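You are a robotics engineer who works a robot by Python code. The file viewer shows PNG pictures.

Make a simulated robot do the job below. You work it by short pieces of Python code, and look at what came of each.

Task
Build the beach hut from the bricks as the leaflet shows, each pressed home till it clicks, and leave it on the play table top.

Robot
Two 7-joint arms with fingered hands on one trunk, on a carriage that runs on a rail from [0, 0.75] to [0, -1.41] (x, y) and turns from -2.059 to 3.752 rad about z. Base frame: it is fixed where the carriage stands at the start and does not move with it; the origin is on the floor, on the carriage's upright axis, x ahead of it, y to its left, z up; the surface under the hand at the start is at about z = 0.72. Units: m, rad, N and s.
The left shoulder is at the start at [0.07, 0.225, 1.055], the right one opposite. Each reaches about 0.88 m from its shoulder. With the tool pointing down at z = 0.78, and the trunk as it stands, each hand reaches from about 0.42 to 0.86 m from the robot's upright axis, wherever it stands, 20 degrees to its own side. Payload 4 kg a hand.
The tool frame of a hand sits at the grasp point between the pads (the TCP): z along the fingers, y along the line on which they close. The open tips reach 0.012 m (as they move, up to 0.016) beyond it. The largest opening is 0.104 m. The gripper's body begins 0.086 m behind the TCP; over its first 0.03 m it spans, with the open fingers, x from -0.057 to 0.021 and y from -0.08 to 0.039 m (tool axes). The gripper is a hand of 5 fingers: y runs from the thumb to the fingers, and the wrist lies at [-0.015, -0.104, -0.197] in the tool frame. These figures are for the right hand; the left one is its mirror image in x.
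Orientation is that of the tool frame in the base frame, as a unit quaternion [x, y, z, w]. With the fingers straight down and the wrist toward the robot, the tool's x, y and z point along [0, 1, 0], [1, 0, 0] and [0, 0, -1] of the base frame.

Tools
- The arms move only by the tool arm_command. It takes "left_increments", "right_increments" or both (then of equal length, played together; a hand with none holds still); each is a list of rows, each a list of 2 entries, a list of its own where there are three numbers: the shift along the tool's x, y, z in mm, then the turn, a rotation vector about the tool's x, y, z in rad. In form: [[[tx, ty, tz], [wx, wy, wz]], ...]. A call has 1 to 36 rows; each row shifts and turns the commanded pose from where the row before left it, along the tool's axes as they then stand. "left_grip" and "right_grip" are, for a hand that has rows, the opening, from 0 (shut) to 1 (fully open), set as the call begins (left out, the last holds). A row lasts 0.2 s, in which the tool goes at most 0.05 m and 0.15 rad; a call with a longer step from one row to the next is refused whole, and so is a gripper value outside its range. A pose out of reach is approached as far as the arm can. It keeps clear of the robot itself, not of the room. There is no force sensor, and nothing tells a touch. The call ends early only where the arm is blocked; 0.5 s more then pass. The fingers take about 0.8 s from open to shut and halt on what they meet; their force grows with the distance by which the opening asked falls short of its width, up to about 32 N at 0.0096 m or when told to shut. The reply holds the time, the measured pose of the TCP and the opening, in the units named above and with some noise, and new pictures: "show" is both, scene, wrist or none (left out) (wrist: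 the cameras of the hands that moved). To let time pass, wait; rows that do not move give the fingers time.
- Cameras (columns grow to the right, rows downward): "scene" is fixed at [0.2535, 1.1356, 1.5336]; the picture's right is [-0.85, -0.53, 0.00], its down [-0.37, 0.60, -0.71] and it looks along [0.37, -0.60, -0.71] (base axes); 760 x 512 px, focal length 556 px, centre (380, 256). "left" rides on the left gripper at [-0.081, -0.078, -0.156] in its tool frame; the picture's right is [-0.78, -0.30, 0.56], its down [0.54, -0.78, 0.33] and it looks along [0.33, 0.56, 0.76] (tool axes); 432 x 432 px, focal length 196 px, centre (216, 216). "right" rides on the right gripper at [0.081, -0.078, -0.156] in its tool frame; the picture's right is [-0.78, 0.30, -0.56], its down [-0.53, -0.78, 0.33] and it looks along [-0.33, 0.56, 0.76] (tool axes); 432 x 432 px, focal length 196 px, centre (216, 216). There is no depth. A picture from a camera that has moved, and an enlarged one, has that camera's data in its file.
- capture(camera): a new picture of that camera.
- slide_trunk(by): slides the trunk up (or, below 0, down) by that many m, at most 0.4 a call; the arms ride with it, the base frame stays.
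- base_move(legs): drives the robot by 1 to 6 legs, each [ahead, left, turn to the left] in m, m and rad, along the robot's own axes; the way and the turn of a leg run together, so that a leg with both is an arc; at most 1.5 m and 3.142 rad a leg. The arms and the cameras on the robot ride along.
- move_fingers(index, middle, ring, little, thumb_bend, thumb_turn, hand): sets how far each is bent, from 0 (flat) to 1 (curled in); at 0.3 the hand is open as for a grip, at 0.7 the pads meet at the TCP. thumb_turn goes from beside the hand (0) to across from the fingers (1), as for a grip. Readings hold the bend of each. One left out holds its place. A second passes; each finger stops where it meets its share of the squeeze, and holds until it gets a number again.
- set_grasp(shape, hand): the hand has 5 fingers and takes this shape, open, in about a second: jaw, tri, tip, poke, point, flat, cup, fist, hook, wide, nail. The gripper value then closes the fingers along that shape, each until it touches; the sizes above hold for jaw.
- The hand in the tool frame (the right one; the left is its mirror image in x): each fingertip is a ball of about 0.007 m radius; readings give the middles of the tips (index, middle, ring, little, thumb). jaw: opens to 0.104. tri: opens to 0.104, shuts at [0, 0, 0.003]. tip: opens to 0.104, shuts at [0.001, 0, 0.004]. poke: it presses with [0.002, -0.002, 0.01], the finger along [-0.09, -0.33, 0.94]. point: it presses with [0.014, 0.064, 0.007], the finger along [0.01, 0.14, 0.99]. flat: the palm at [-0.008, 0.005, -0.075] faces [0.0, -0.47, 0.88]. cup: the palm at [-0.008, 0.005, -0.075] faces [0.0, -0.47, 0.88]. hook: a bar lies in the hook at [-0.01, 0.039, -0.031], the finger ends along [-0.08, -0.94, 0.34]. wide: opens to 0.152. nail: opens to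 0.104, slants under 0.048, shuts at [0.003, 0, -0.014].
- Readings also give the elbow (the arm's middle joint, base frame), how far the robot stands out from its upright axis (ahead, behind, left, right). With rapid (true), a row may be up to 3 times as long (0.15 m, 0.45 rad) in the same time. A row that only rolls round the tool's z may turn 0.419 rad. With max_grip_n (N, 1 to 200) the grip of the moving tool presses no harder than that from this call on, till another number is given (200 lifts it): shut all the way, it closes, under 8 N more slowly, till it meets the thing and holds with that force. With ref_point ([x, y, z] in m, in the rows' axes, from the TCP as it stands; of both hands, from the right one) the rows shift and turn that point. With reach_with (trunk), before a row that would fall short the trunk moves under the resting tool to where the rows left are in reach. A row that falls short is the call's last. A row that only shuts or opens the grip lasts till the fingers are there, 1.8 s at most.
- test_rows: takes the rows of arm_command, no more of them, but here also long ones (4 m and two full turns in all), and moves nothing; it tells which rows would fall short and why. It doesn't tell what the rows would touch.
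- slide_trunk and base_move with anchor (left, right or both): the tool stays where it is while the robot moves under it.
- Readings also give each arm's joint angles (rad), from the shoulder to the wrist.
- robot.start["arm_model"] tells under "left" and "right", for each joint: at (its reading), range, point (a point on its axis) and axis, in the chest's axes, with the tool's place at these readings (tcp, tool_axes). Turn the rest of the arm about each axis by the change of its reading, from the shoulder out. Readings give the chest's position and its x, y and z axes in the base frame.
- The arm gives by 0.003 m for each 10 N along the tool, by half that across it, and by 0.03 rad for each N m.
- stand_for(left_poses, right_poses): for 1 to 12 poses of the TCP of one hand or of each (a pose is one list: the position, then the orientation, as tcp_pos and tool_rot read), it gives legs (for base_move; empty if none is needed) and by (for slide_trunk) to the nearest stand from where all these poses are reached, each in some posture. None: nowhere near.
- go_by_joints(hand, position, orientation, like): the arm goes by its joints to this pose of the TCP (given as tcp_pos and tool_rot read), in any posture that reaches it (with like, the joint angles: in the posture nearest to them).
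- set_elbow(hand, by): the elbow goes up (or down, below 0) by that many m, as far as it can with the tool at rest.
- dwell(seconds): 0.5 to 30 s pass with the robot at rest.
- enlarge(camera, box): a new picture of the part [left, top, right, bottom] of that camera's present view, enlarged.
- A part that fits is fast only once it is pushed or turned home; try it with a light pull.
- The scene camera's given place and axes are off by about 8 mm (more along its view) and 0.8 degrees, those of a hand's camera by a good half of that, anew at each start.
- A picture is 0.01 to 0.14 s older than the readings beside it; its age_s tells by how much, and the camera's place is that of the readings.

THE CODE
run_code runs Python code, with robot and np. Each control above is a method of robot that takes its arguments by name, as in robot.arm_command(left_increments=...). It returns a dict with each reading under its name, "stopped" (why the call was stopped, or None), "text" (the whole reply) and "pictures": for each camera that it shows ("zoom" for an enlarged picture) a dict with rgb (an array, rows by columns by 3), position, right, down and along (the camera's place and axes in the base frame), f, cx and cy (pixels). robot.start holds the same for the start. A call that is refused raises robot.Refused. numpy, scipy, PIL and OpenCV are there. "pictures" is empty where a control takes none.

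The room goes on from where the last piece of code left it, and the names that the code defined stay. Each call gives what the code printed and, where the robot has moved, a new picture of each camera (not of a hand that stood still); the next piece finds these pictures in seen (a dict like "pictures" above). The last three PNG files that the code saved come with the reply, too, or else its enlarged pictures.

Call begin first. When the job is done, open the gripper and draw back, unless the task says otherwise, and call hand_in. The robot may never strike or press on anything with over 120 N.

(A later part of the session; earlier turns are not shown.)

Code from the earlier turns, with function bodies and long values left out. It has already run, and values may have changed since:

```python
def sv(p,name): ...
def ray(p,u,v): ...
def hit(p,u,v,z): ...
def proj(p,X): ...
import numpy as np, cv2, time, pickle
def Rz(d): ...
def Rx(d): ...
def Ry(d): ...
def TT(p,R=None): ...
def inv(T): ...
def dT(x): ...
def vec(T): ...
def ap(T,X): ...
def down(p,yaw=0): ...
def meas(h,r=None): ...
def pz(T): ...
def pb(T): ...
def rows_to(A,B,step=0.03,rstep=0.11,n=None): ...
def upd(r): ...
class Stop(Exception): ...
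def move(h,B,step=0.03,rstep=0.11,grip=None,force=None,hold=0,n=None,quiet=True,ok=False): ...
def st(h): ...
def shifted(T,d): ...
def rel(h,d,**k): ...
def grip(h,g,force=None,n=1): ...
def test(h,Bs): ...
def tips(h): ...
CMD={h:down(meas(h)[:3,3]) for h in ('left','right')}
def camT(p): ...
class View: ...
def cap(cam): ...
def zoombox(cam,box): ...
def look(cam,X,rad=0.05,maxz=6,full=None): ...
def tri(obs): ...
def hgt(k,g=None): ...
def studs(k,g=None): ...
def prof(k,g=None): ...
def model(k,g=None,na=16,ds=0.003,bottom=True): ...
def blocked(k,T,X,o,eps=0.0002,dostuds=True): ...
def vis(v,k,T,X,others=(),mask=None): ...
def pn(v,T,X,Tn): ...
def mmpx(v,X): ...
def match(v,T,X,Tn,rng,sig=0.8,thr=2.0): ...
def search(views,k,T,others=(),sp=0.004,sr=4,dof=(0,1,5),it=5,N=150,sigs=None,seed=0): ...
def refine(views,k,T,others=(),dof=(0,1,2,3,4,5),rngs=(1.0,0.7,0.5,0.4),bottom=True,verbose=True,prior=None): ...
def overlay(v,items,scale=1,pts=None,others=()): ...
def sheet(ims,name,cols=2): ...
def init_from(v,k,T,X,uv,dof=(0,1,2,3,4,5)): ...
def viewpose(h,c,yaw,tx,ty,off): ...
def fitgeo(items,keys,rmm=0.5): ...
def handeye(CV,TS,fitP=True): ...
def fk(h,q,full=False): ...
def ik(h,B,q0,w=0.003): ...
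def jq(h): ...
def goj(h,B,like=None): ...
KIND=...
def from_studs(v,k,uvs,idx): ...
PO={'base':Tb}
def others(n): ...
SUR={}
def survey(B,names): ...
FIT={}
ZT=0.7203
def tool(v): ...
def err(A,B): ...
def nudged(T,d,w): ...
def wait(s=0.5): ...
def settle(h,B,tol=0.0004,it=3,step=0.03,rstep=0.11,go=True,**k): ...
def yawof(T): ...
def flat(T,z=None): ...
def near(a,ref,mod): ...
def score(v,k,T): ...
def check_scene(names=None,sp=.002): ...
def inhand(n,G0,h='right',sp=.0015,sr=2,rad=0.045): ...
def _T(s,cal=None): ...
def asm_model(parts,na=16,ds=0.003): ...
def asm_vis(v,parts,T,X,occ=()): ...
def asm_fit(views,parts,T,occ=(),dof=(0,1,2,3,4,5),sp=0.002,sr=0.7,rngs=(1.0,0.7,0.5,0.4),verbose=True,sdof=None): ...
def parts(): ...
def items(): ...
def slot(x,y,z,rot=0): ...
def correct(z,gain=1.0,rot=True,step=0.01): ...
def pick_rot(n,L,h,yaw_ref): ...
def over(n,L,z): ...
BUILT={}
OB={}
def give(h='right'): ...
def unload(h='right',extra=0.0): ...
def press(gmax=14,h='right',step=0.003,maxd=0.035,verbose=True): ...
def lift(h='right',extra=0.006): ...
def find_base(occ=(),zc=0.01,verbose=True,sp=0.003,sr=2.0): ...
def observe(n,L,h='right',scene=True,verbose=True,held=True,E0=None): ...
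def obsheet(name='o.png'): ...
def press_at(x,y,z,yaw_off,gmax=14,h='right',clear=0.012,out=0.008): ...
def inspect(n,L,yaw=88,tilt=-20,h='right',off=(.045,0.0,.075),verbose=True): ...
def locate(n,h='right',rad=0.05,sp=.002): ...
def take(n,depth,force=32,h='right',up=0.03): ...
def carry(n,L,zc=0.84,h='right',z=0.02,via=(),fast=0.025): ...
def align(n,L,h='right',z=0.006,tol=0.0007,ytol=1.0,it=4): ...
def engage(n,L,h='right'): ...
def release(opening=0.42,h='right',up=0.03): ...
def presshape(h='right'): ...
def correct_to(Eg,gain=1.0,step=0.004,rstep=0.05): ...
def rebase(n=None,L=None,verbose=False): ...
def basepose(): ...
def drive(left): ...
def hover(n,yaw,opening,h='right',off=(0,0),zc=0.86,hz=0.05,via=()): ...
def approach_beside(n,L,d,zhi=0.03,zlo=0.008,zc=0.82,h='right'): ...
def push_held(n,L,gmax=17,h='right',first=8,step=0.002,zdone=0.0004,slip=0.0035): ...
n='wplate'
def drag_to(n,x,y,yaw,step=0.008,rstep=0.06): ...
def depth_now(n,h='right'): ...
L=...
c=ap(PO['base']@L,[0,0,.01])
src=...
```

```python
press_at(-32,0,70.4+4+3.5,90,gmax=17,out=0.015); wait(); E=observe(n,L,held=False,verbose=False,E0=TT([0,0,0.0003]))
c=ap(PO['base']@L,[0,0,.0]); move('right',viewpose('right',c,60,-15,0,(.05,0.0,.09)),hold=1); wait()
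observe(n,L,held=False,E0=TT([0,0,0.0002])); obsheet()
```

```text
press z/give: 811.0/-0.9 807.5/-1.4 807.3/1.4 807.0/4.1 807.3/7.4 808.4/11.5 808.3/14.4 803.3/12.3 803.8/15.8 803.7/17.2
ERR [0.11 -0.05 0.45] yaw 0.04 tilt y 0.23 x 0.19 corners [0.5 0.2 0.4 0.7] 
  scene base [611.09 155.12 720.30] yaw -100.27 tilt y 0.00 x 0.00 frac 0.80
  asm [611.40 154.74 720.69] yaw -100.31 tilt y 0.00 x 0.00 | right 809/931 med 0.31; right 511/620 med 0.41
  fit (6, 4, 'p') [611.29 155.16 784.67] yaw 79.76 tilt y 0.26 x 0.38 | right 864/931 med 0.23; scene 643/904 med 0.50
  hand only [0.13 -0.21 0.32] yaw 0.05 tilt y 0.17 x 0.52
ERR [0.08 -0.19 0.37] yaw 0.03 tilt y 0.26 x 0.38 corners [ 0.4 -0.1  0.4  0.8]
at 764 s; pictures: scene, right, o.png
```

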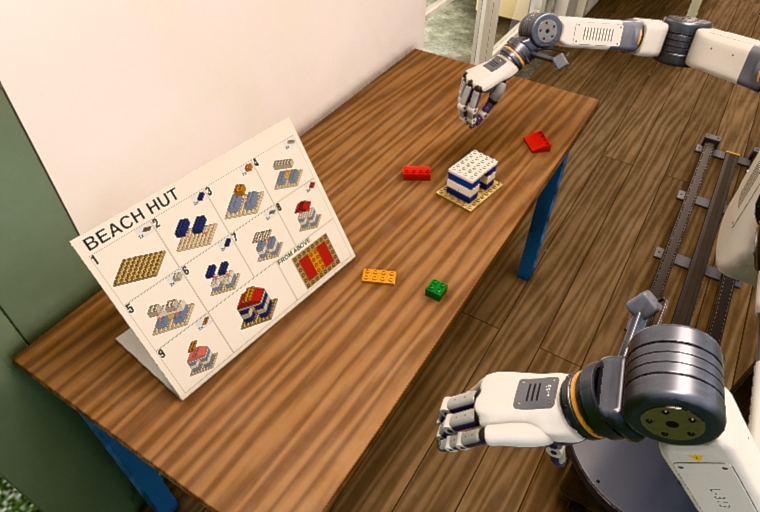

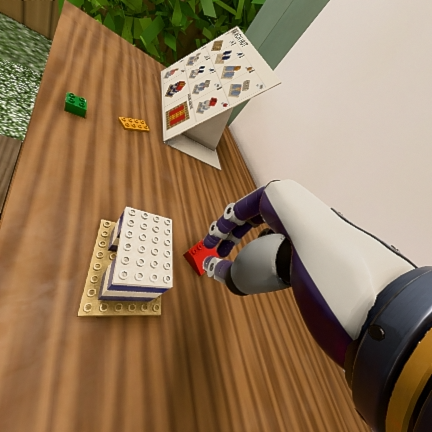

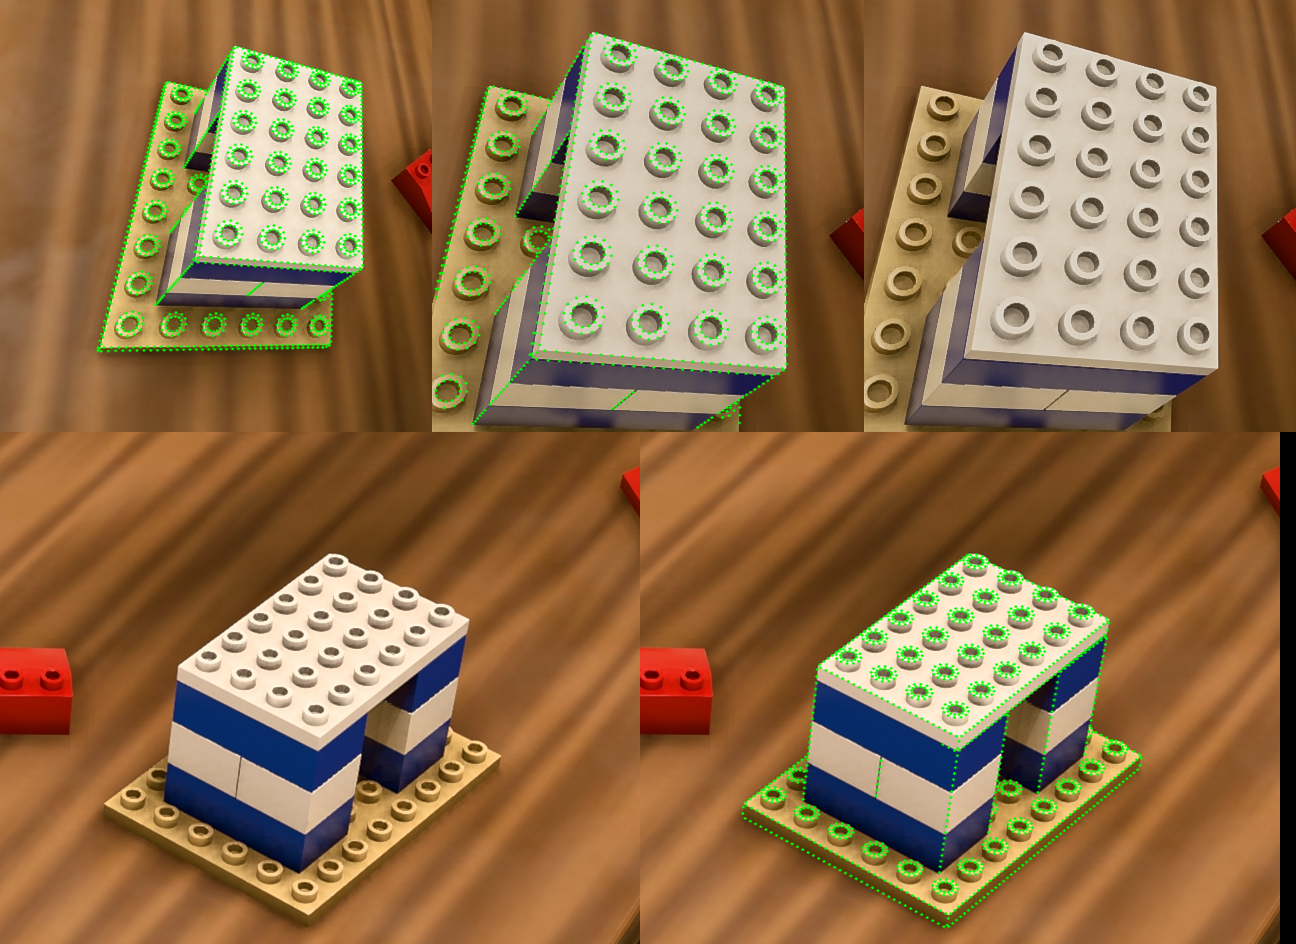

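```python
def insp(n,L,E0=None,yaw=60,verbose=False):
    c=ap(PO['base']@L,[0,0,.0]); move('right',viewpose('right',c,yaw,-15,0,(.05,0.0,.09)),hold=1); wait()
    return observe(n,L,held=False,E0=TT([0,0,0.0002]) if E0 is None else E0,verbose=verbose)
press_at(32,-14,70.4+4,90,gmax=16,out=0.025); E=insp(n,L); obsheet()
```

```text
press z/give: 805.7/-3.4 804.5/-1.6 804.5/1.4 804.2/4.1 802.9/5.8 802.7/8.6 802.3/11.2 801.9/13.8 802.1/16.5
ERR [0.01 -0.04 0.02] yaw -0.01 tilt y -0.23 x -0.18 corners [-0.1  0.3  0.1 -0.3]
at 781 s; pictures: scene, o.png
```

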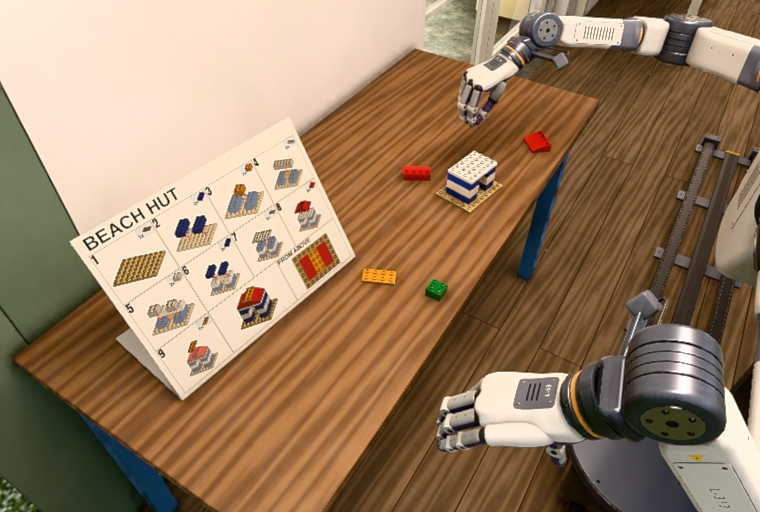

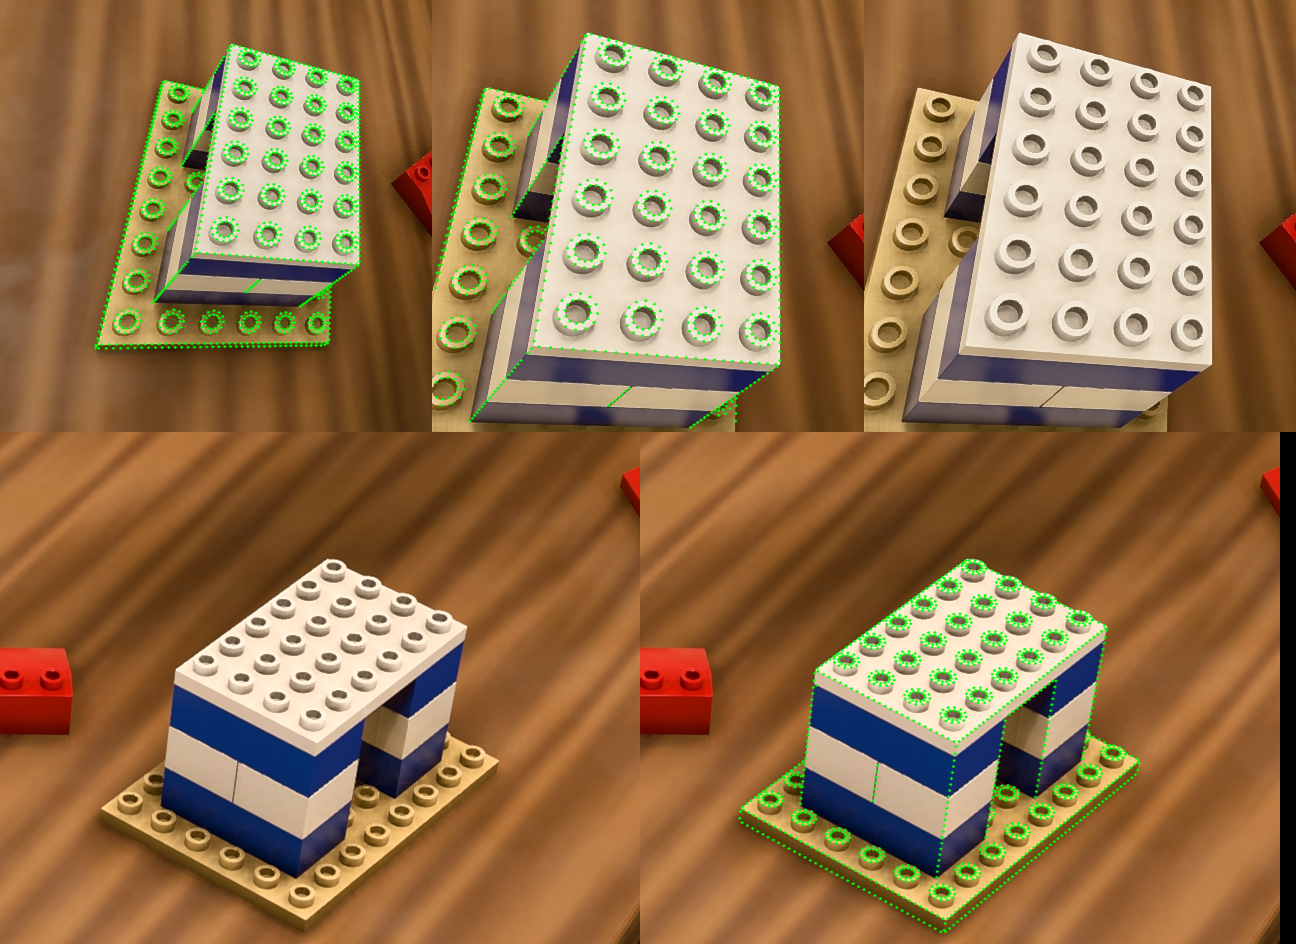

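```python
BUILT[n]=L
n='redB'
hover(n,31,0.73,zc=0.87,off=(-0.0065,0)); take(n,0.0135,force=14,up=0.04)
```

```text
right cmd [740.3 173.2 770.3] yaw 31.33 tilt y 0.00 x 0.00 | meas [739.3 175.3 767.1] yaw 31.69 tilt y -0.09 x 0.31 gap 0.0771 t 785.2
  asm [743.16 167.88 721.47] yaw 31.24 tilt y 0.00 x 0.00 | right 214/273 med 0.42
  in tool [-7.72 -1.44 47.64] yaw 90.45 tilt y -0.11 x 179.78
  asm [743.25 167.46 721.25] yaw 31.26 tilt y 0.00 x 0.00 | right 215/273 med 0.42
  in tool [-5.70 0.09 50.15] yaw 89.68 tilt y -0.02 x -179.75
  asm [743.44 167.42 721.46] yaw 31.17 tilt y 0.00 x 0.00 | right 212/273 med 0.34
  before [-7.55 0.86 13.24] yaw 89.73 tilt y 0.00 x 179.68 give -1.7
right cmd [739.5 172.1 776.0] yaw 31.20 tilt y 0.13 x 0.03 | meas [737.9 173.5 774.5] yaw 31.33 tilt y 0.07 x 0.36 gap 0.0577 t 792.4
  tips [  9.2  34.2   3.5  -8.1  35.3   4.3   0.3 -38.7   2.6]
  fit (4, 3, 's') [741.63 166.71 762.08] yaw 32.54 tilt y -0.26 x -1.03 | right 207/257 med 0.29
in tool [-8.11 -2.92 12.89] yaw 88.98 tilt y 0.19 x 178.64
at 792 s; pictures: scene, right, o.png
```

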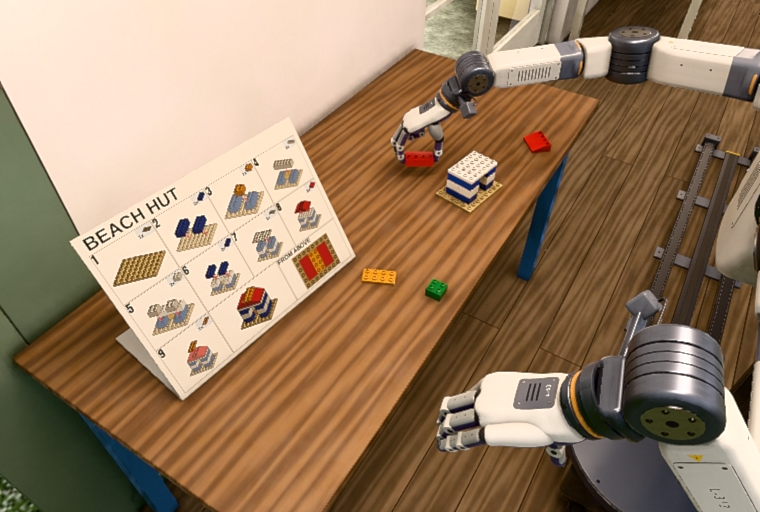

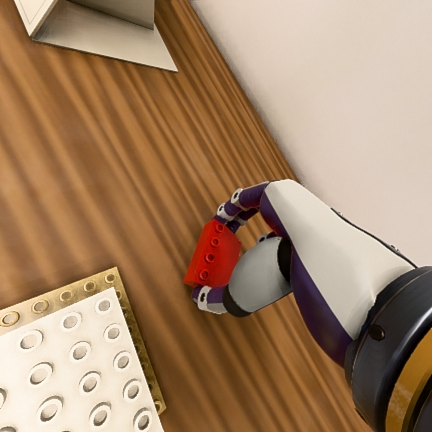

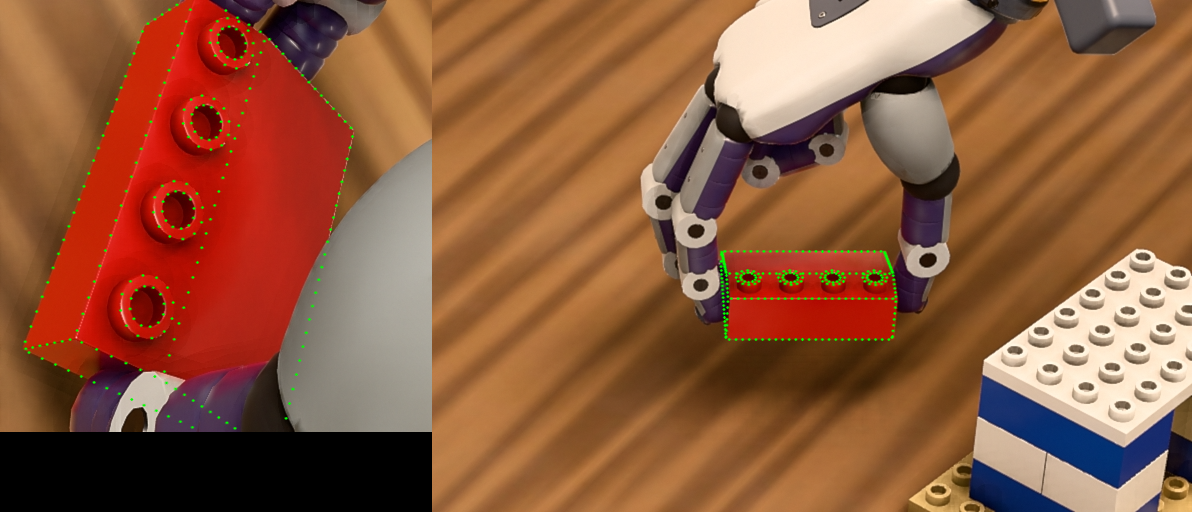

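```python
CMD['right']=shifted(CMD['right'],[-0.001,0.001,-0.0017])
L=slot(24,0,70.4,90)
carry(n,L,z=0.022,zc=0.845); ok=align(n,L); print(ok); obsheet()
```

```text
right cmd [610.8 141.7 825.8] yaw -11.39 tilt y 0.21 x 1.36 | meas [610.2 142.4 824.6] yaw -11.28 tilt y 0.23 x 1.52 gap 0.0561 t 796.6
  q [ 1.539  0.506 -1.63   1.726  0.892 -1.405  1.506]
  scene base [610.75 158.10 720.30] yaw -100.37 tilt y 0.00 x 0.00 frac 0.81
  asm [609.59 159.09 721.83] yaw -100.30 tilt y 0.00 x 0.00 | right 1343/1536 med 0.20; right 359/434 med 0.27
  fit (4, 3, 's') [606.94 134.37 811.73] yaw -10.19 tilt y 0.62 x 0.15 | right 209/271 med 0.29; scene 198/263 med 0.48
  hand only [0.79 -0.24 20.55] yaw 0.23 tilt y 0.47 x 0.12
ERR [0.52 -0.02 21.03] yaw 0.18 tilt y 0.62 x 0.15 corners [21.3 20.6 20.7 21.4] | hold [-8.19 -3.41 12.33] yaw 88.82 tilt y -0.43 x 178.68
ERR [0.29 -0.13 9.31] yaw 0.16 tilt y -0.00 x 0.08 corners [9.3 9.3 9.4 9.3] | hold [-8.17 -3.44 12.30] yaw 88.80 tilt y -0.46 x 178.65
ERR [0.36 -0.17 6.22] yaw 0.16 tilt y -0.04 x 0.11 corners [6.2 6.2 6.3 6.2] | hold [-8.18 -3.42 12.34] yaw 88.81 tilt y -0.47 x 178.67
True
at 799 s; pictures: scene, right, o.png
```

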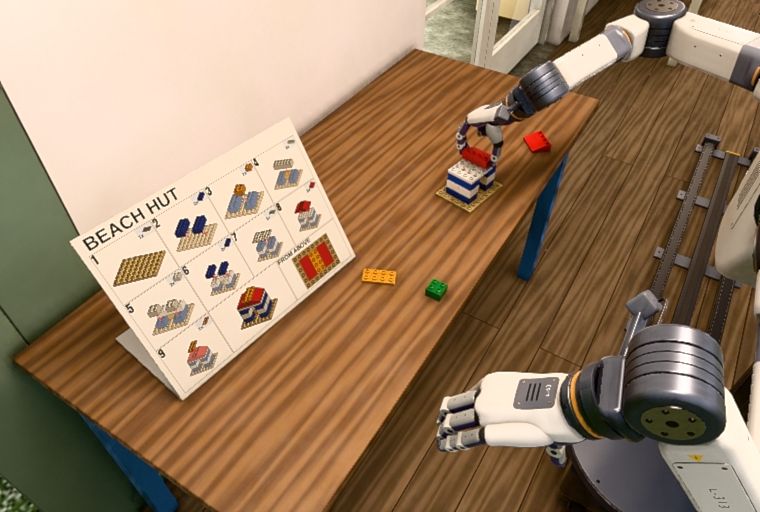

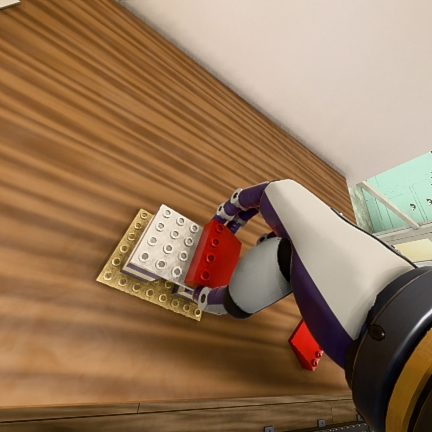

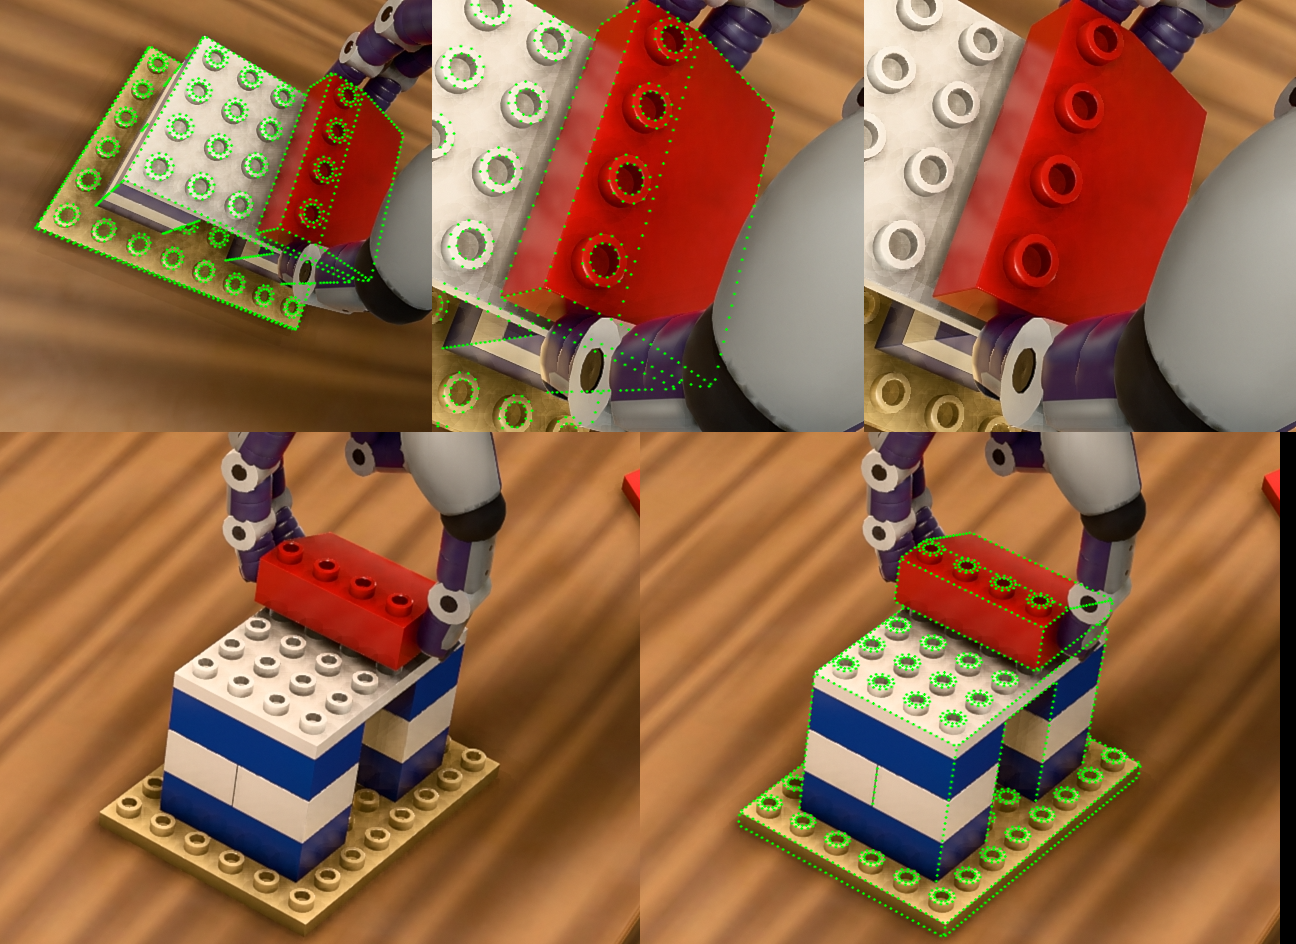

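```python
ok=engage(n,L); print(ok)
if ok:
    grip('right',0,force=24); push_held(n,L,first=8,gmax=12,slip=0.002)
obsheet()
```

```text
ERR [-0.21 -0.10 3.68] yaw -0.19 tilt y 0.12 x -0.35 corners [3.9 3.8 3.5 3.6] | hold [-8.38 -3.48 12.10] yaw 88.90 tilt y -0.66 x 178.47
  give 2.8
True
  press z/give: 807.6/5.4 806.1/6.8 805.9/8.1
ERR [-0.21 -0.12 3.39] yaw -0.12 tilt y -0.00 x -0.97 corners [3.8 3.8 3.  3. ] | hold [-8.37 -3.55 11.18] yaw 88.79 tilt y -0.71 x 177.56
   give 8.0
ERR [-0.20 -0.12 3.33] yaw -0.11 tilt y -0.01 x -1.07 corners [3.8 3.8 2.9 2.9] | hold [-8.46 -3.58 11.03] yaw 88.77 tilt y -0.74 x 177.43
   give 9.8
ERR [-0.27 -0.03 3.32] yaw -0.16 tilt y 0.07 x -1.53 corners [4.  3.9 2.6 2.7] | hold [-8.91 -4.11 10.44] yaw 88.75 tilt y -0.82 x 176.99
   give 11.6
ERR [-0.24 -0.13 2.47] yaw -0.10 tilt y -0.18 x -3.99 corners [4.  4.2 0.9 0.7] | hold [-9.37 -4.29 10.12] yaw 88.67 tilt y -0.65 x 174.63
   give 13.1
at 807 s; pictures: scene, right, o.png
```

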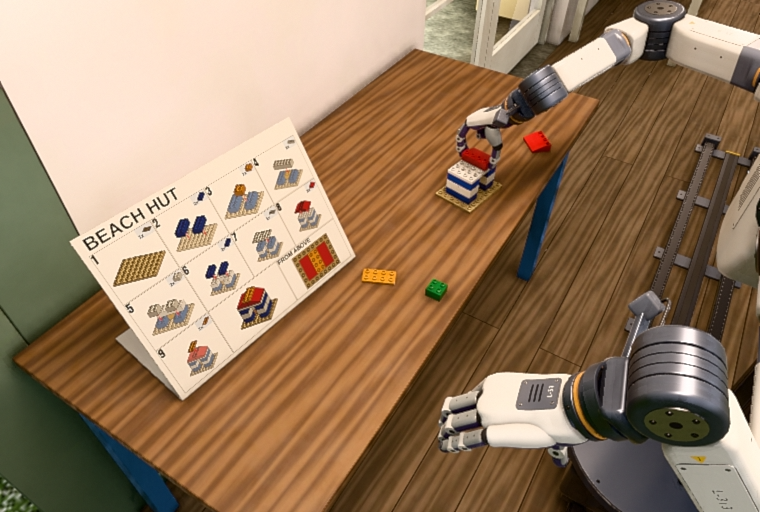

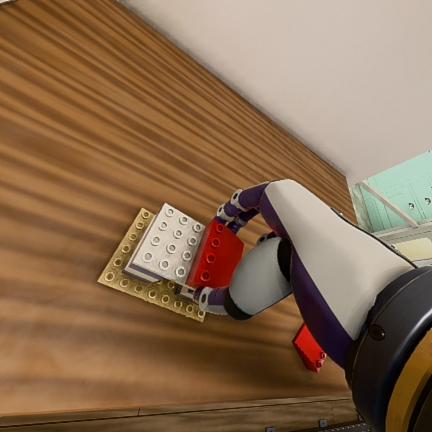

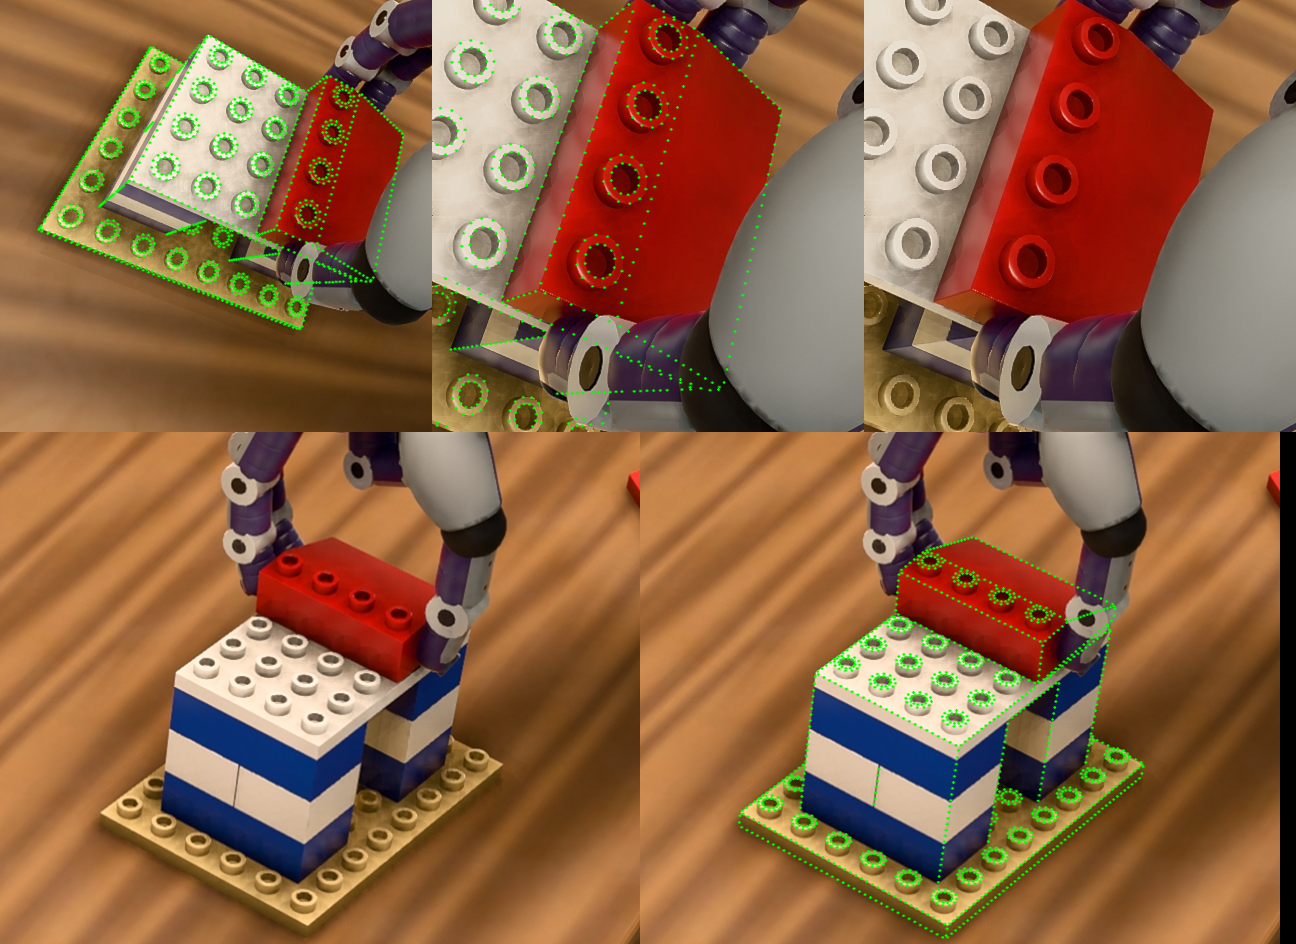

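```python
def press(gmax=14,h='right',step=0.003,maxd=0.035,verbose=True,zmin=None):
    z0=CMD[h][2,3]; log=[]
    while z0-CMD[h][2,3]<maxd:
        s=min(step,max(0.001,(gmax-max(give(h),0))*1e-3+0.0003))
        rel(h,[0,0,-s],step=0.002,hold=1); log.append('%.1f/%.1f'%(meas(h)[2,3]*1e3,give(h)))
        if give(h)>gmax: break
        if zmin is not None and meas(h)[2,3]<zmin: log.append('TOO LOW'); break
    if verbose: print('  press z/give:',' '.join(log))
def press_at(x,y,z,yaw_off,gmax=14,h='right',clear=0.012,out=0.008,drop=0.008):
    P=ap(PO['base'],np.array([x,y,z])*1e-3); yaw=yawof(PO['base'])+90+yaw_off
    t=tips(h)[:2].mean(0); B=down(P+[0,0,0.0075+0.003],yaw)@TT(-t)
    zc=max(B[2,3]+clear,ZT+max(L[2,3]+hgt(KIND[m]) for m,L in list(BUILT.items())+[(OB['n'],OB['L'])])+0.004+0.011+0.008)
    if CMD[h][2,3]<zc-0.002: rel(h,[0,0,zc-CMD[h][2,3]],step=0.01)
    move(h,shifted(B,[0,0,zc-B[2,3]]),step=0.02,rstep=0.1); settle(h,B,step=0.006,it=2,tol=0.0006)
    press(gmax,h,zmin=B[2,3]-0.003-drop); lift(h,out)
release(0.74,up=0.04); presshape()
move('right',down([0.60,0.12,0.87],60),hold=1); wait()
observe(n,L,held=False,verbose=False)
press_at(36,0,70.4+15.1,90,gmax=16,out=0.03); E=insp(n,L,yaw=75,E0=TT([0,0,0.0006])); obsheet()
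```

```text
ERR [0.04 -0.38 2.37] yaw 0.08 tilt y -0.30 x -4.23 corners [4.  4.3 0.8 0.4] 
  press z/give: 817.4/0.3 816.3/2.2 815.6/4.5 815.7/7.6 815.3/10.2 812.3/10.2 812.2/13.1 812.5/16.4
ERR [0.30 -0.09 0.49] yaw -0.12 tilt y -0.44 x -0.51 corners [0.5 1.  0.5 0. ]
at 834 s; pictures: scene, right, o.png
```

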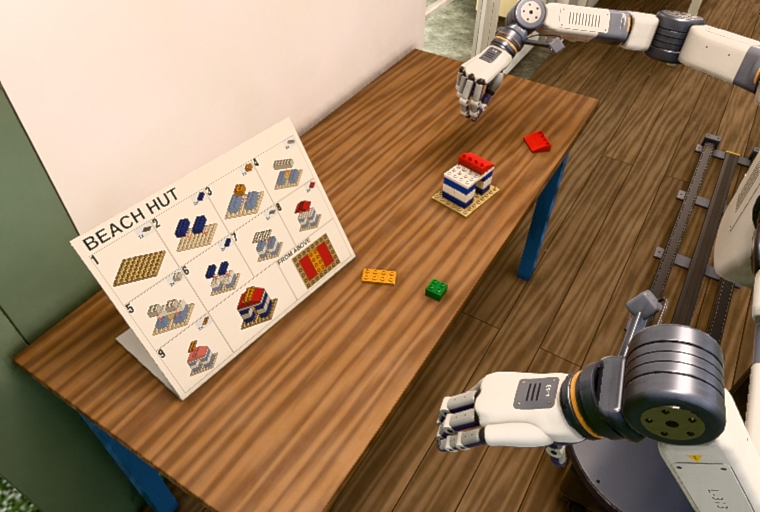

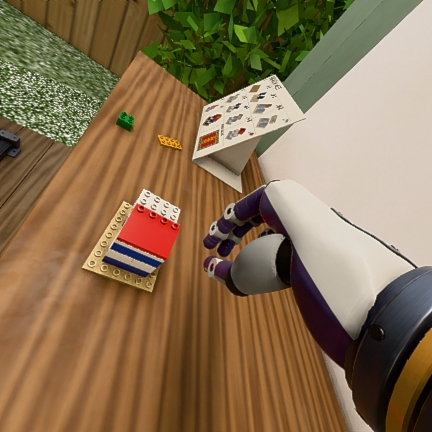

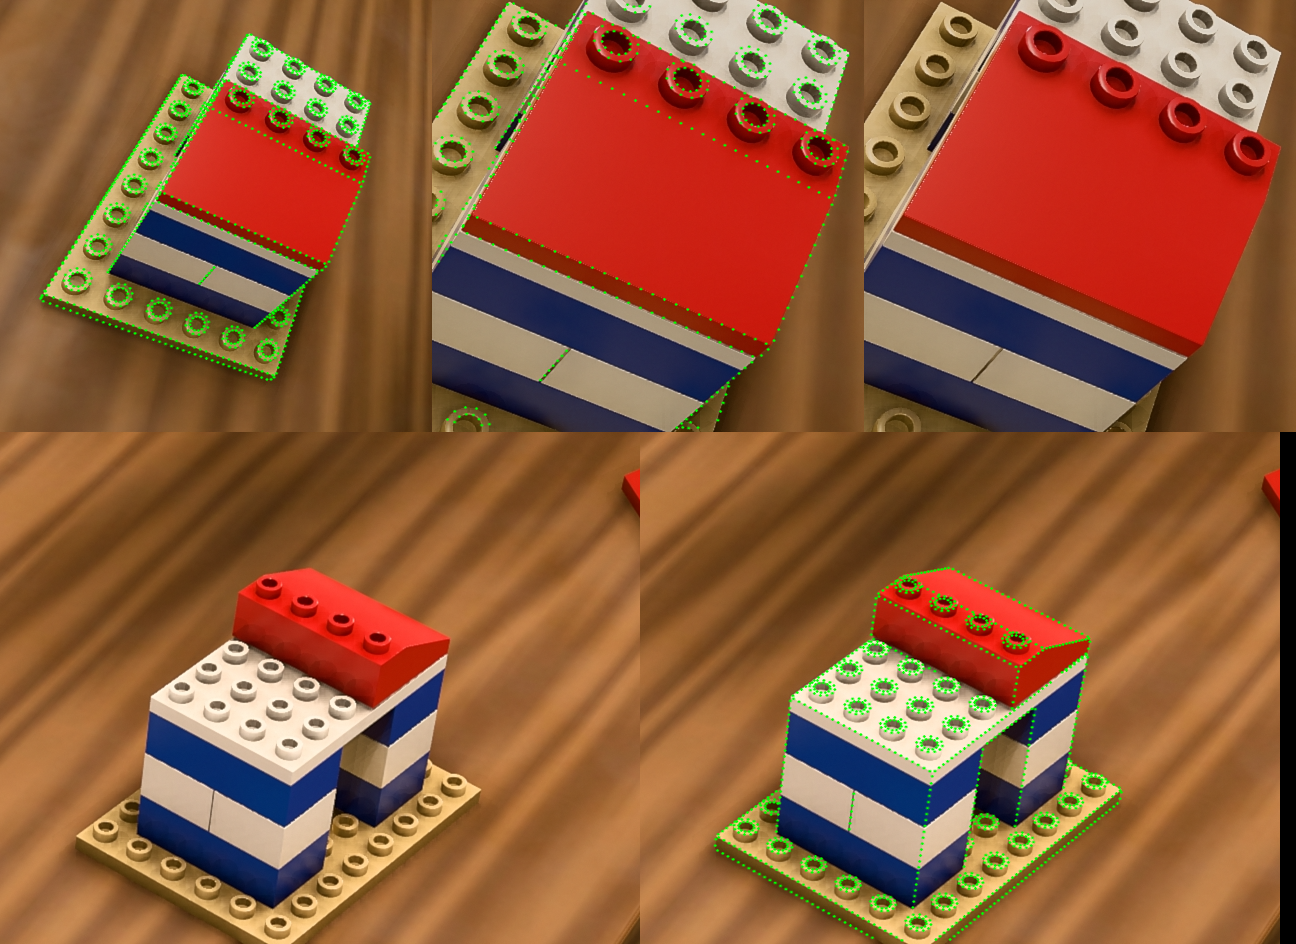

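```python
print(pb(PO['base']))
its=[(v,KIND[m],T) for m in('redA','redB') for v,T in zip(SUR[m],FIT[m])]+[(OB['vb'],KIND[n],OB['Tn']),(OB['vs'],KIND[n],OB['Tn'])]
print(fitgeo(its,['lip'],0.8), fitgeo(its,['lip','hb'],0.8))
vs=look('scene',PO['redA'][:3,3],0.03); T=refine([vs],KIND['redA'],PO['redA'],dof=(0,1,5)); T=refine([vs],KIND['redA'],T,dof=(0,1,3,4,5))
observe(n,L,held=False)
P=ap(PO['base'],[[0.048,0.032,0.07],[0.048,-0.032,0.07]])
a=look('right',P[0],0.01); b=look('right',P[1],0.01)
sheet([cv2.resize(a.img,None,fx=2,fy=2,interpolation=cv2.INTER_CUBIC),cv2.resize(b.img,None,fx=2,fy=2,interpolation=cv2.INTER_CUBIC)],'o.png')
```

```text
[611.12 175.96 720.30] yaw -100.89 tilt y 0.00 x 0.00
{'lip': np.float64(0.006467448764747485)} {'lip': np.float64(0.006444986604907452), 'hb': np.float64(0.01905489292631517)}
  fit (4, 3, 's') [546.56 -99.06 720.30] yaw 132.27 tilt y 0.00 x 0.00 | scene 217/263 med 0.37
  fit (4, 3, 's') [546.74 -98.86 720.30] yaw 132.35 tilt y -0.21 x -0.88 | scene 229/262 med 0.32
  scene base [611.08 175.99 720.30] yaw -100.90 tilt y 0.00 x 0.00 frac 0.82
  asm [611.00 176.25 721.55] yaw -100.84 tilt y 0.00 x 0.00 | right 1141/1336 med 0.40; right 573/715 med 0.42
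  fit (4, 3, 's') [606.82 152.29 791.19] yaw -11.01 tilt y -0.44 x -0.49 | right 206/254 med 0.31; scene 126/239 med 0.48
  hand only [0.37 0.37 0.03] yaw -0.43 tilt y -0.80 x 0.08
ERR [0.30 -0.08 0.49] yaw -0.12 tilt y -0.44 x -0.49 corners [0.5 0.9 0.5 0. ]
at 834 s; pictures: o.png
```

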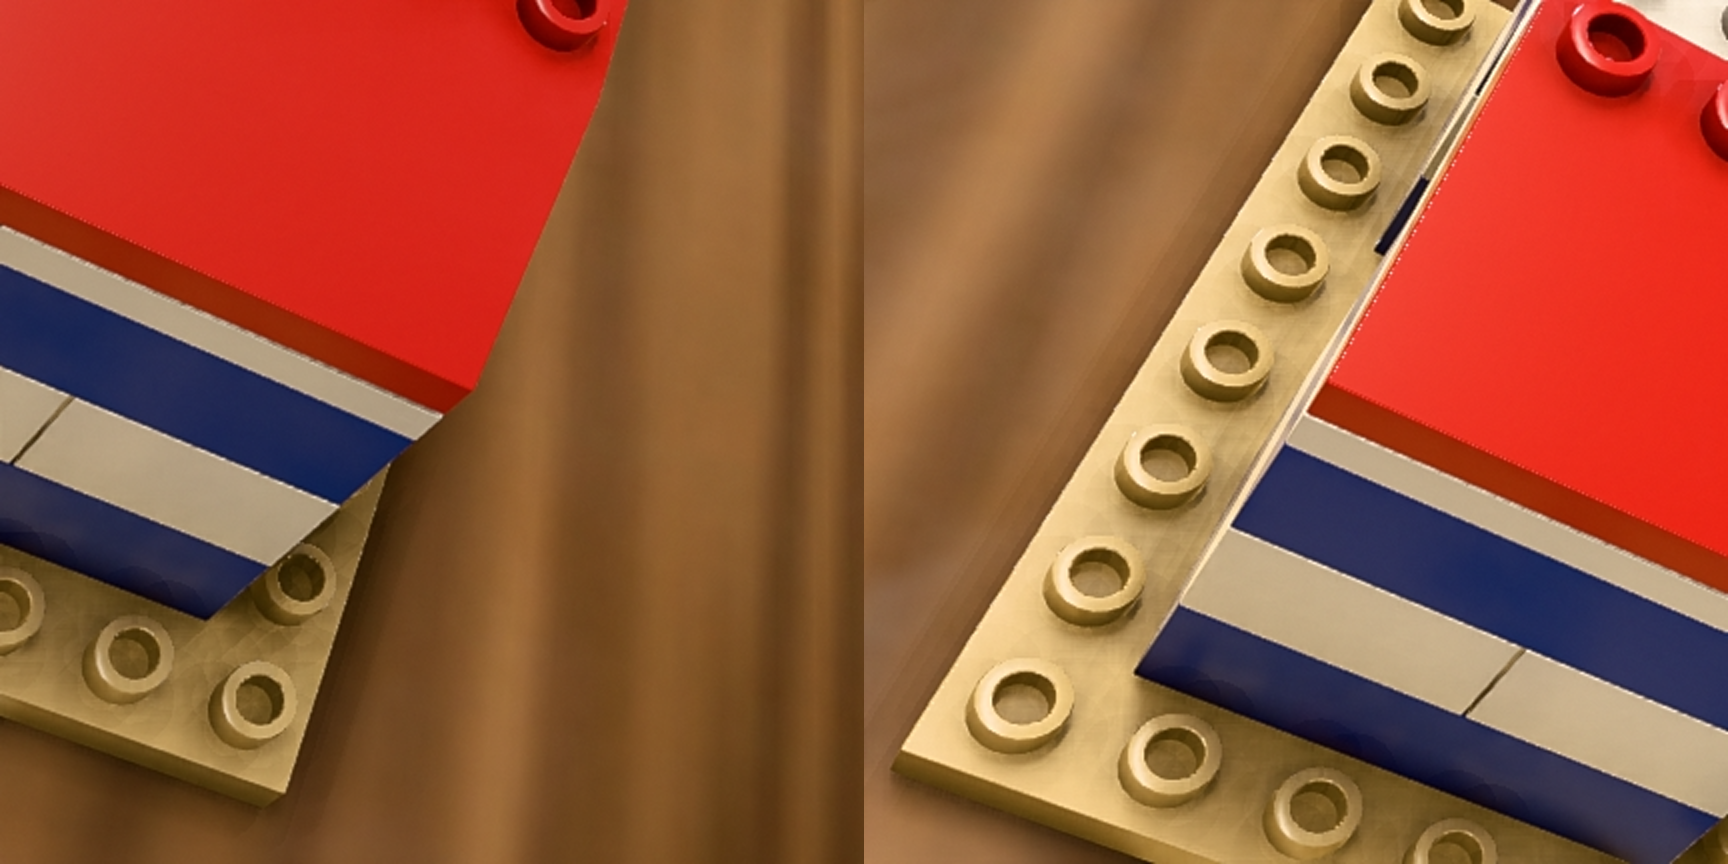

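```python
def unload(h='right',extra=0.0):
    g=max(0,give(h))*1e-3
    if g>0.005: rel(h,[0,0,g-0.005],step=0.003); g=0.005
    rel(h,[0,0,g+extra],step=0.001,hold=1)
def lift(h='right',extra=0.006):
    unload(h,0.002); rel(h,[0,0,extra-0.002],step=0.006,hold=1)
def press_at(x,y,z,yaw_off,gmax=14,h='right',clear=0.012,out=0.008,drop=0.008,track=False):
    P=ap(PO['base'],np.array([x,y,z])*1e-3); yaw=yawof(PO['base'])+90+yaw_off
    t=tips(h)[:2].mean(0); B=down(P+[0,0,0.0075+0.003],yaw)@TT(-t)
    zc=max(B[2,3]+clear,ZT+max(L[2,3]+hgt(KIND[m]) for m,L in list(BUILT.items())+[(OB['n'],OB['L'])])+0.004+0.011+0.008)
    if CMD[h][2,3]<zc-0.002: rel(h,[0,0,zc-CMD[h][2,3]],step=0.01)
    move(h,shifted(B,[0,0,zc-B[2,3]]),step=0.02,rstep=0.1); settle(h,B,step=0.006,it=2,tol=0.0006)
    if track: rebase(OB['n'],OB['L']); print('   before',pb(PO['base']),pz(meas(h)))
    press(gmax,h,zmin=B[2,3]-0.003-drop)
    if track: rebase(OB['n'],OB['L']); print('   loaded',pb(PO['base']),pz(meas(h)),(tips(h)[:2].ravel()*1e3).round(1))
    lift(h,out)
    rebase(OB['n'],OB['L']); print('   after ',pb(PO['base']))
press_at(28,14,70.4+15.5,90,gmax=16,out=0.03,track=True); E=insp(n,L,yaw=75,E0=TT([0,0,0.0003]))
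P=ap(PO['base'],[[0.048,0.032,0.07],[0.048,-0.032,0.07]])
a=look('right',P[0],0.01); b=look('right',P[1],0.01)
sheet([cv2.resize(a.img,None,fx=2,fy=2,interpolation=cv2.INTER_CUBIC),cv2.resize(b.img,None,fx=2,fy=2,interpolation=cv2.INTER_CUBIC)],'o2.png'); obsheet()
```

```text
before [611.07 175.98 720.30] yaw -100.89 tilt y 0.00 x 0.00 [618.2 136.8 821.1] yaw 79.22 tilt y 0.10 x -0.12
  press z/give: 818.0/-0.3 817.1/1.8 815.8/3.5 816.8/7.5 816.7/10.4 817.0/13.7 816.6/15.9 817.0/17.3
   loaded [611.13 176.16 720.30] yaw -100.86 tilt y 0.00 x 0.00 [617.2 137.0 817.0] yaw 79.10 tilt y -0.88 x -0.72 [ 8.2  7.3  4.9 -9.  11.4  6. ]
   after  [611.32 189.07 720.30] yaw -100.79 tilt y 0.00 x 0.00
ERR [0.23 -0.06 0.23] yaw -0.08 tilt y 0.04 x -0.95 corners [ 0.6  0.6 -0.2 -0.2]
at 852 s; pictures: scene, right, o2.png, o.png
```

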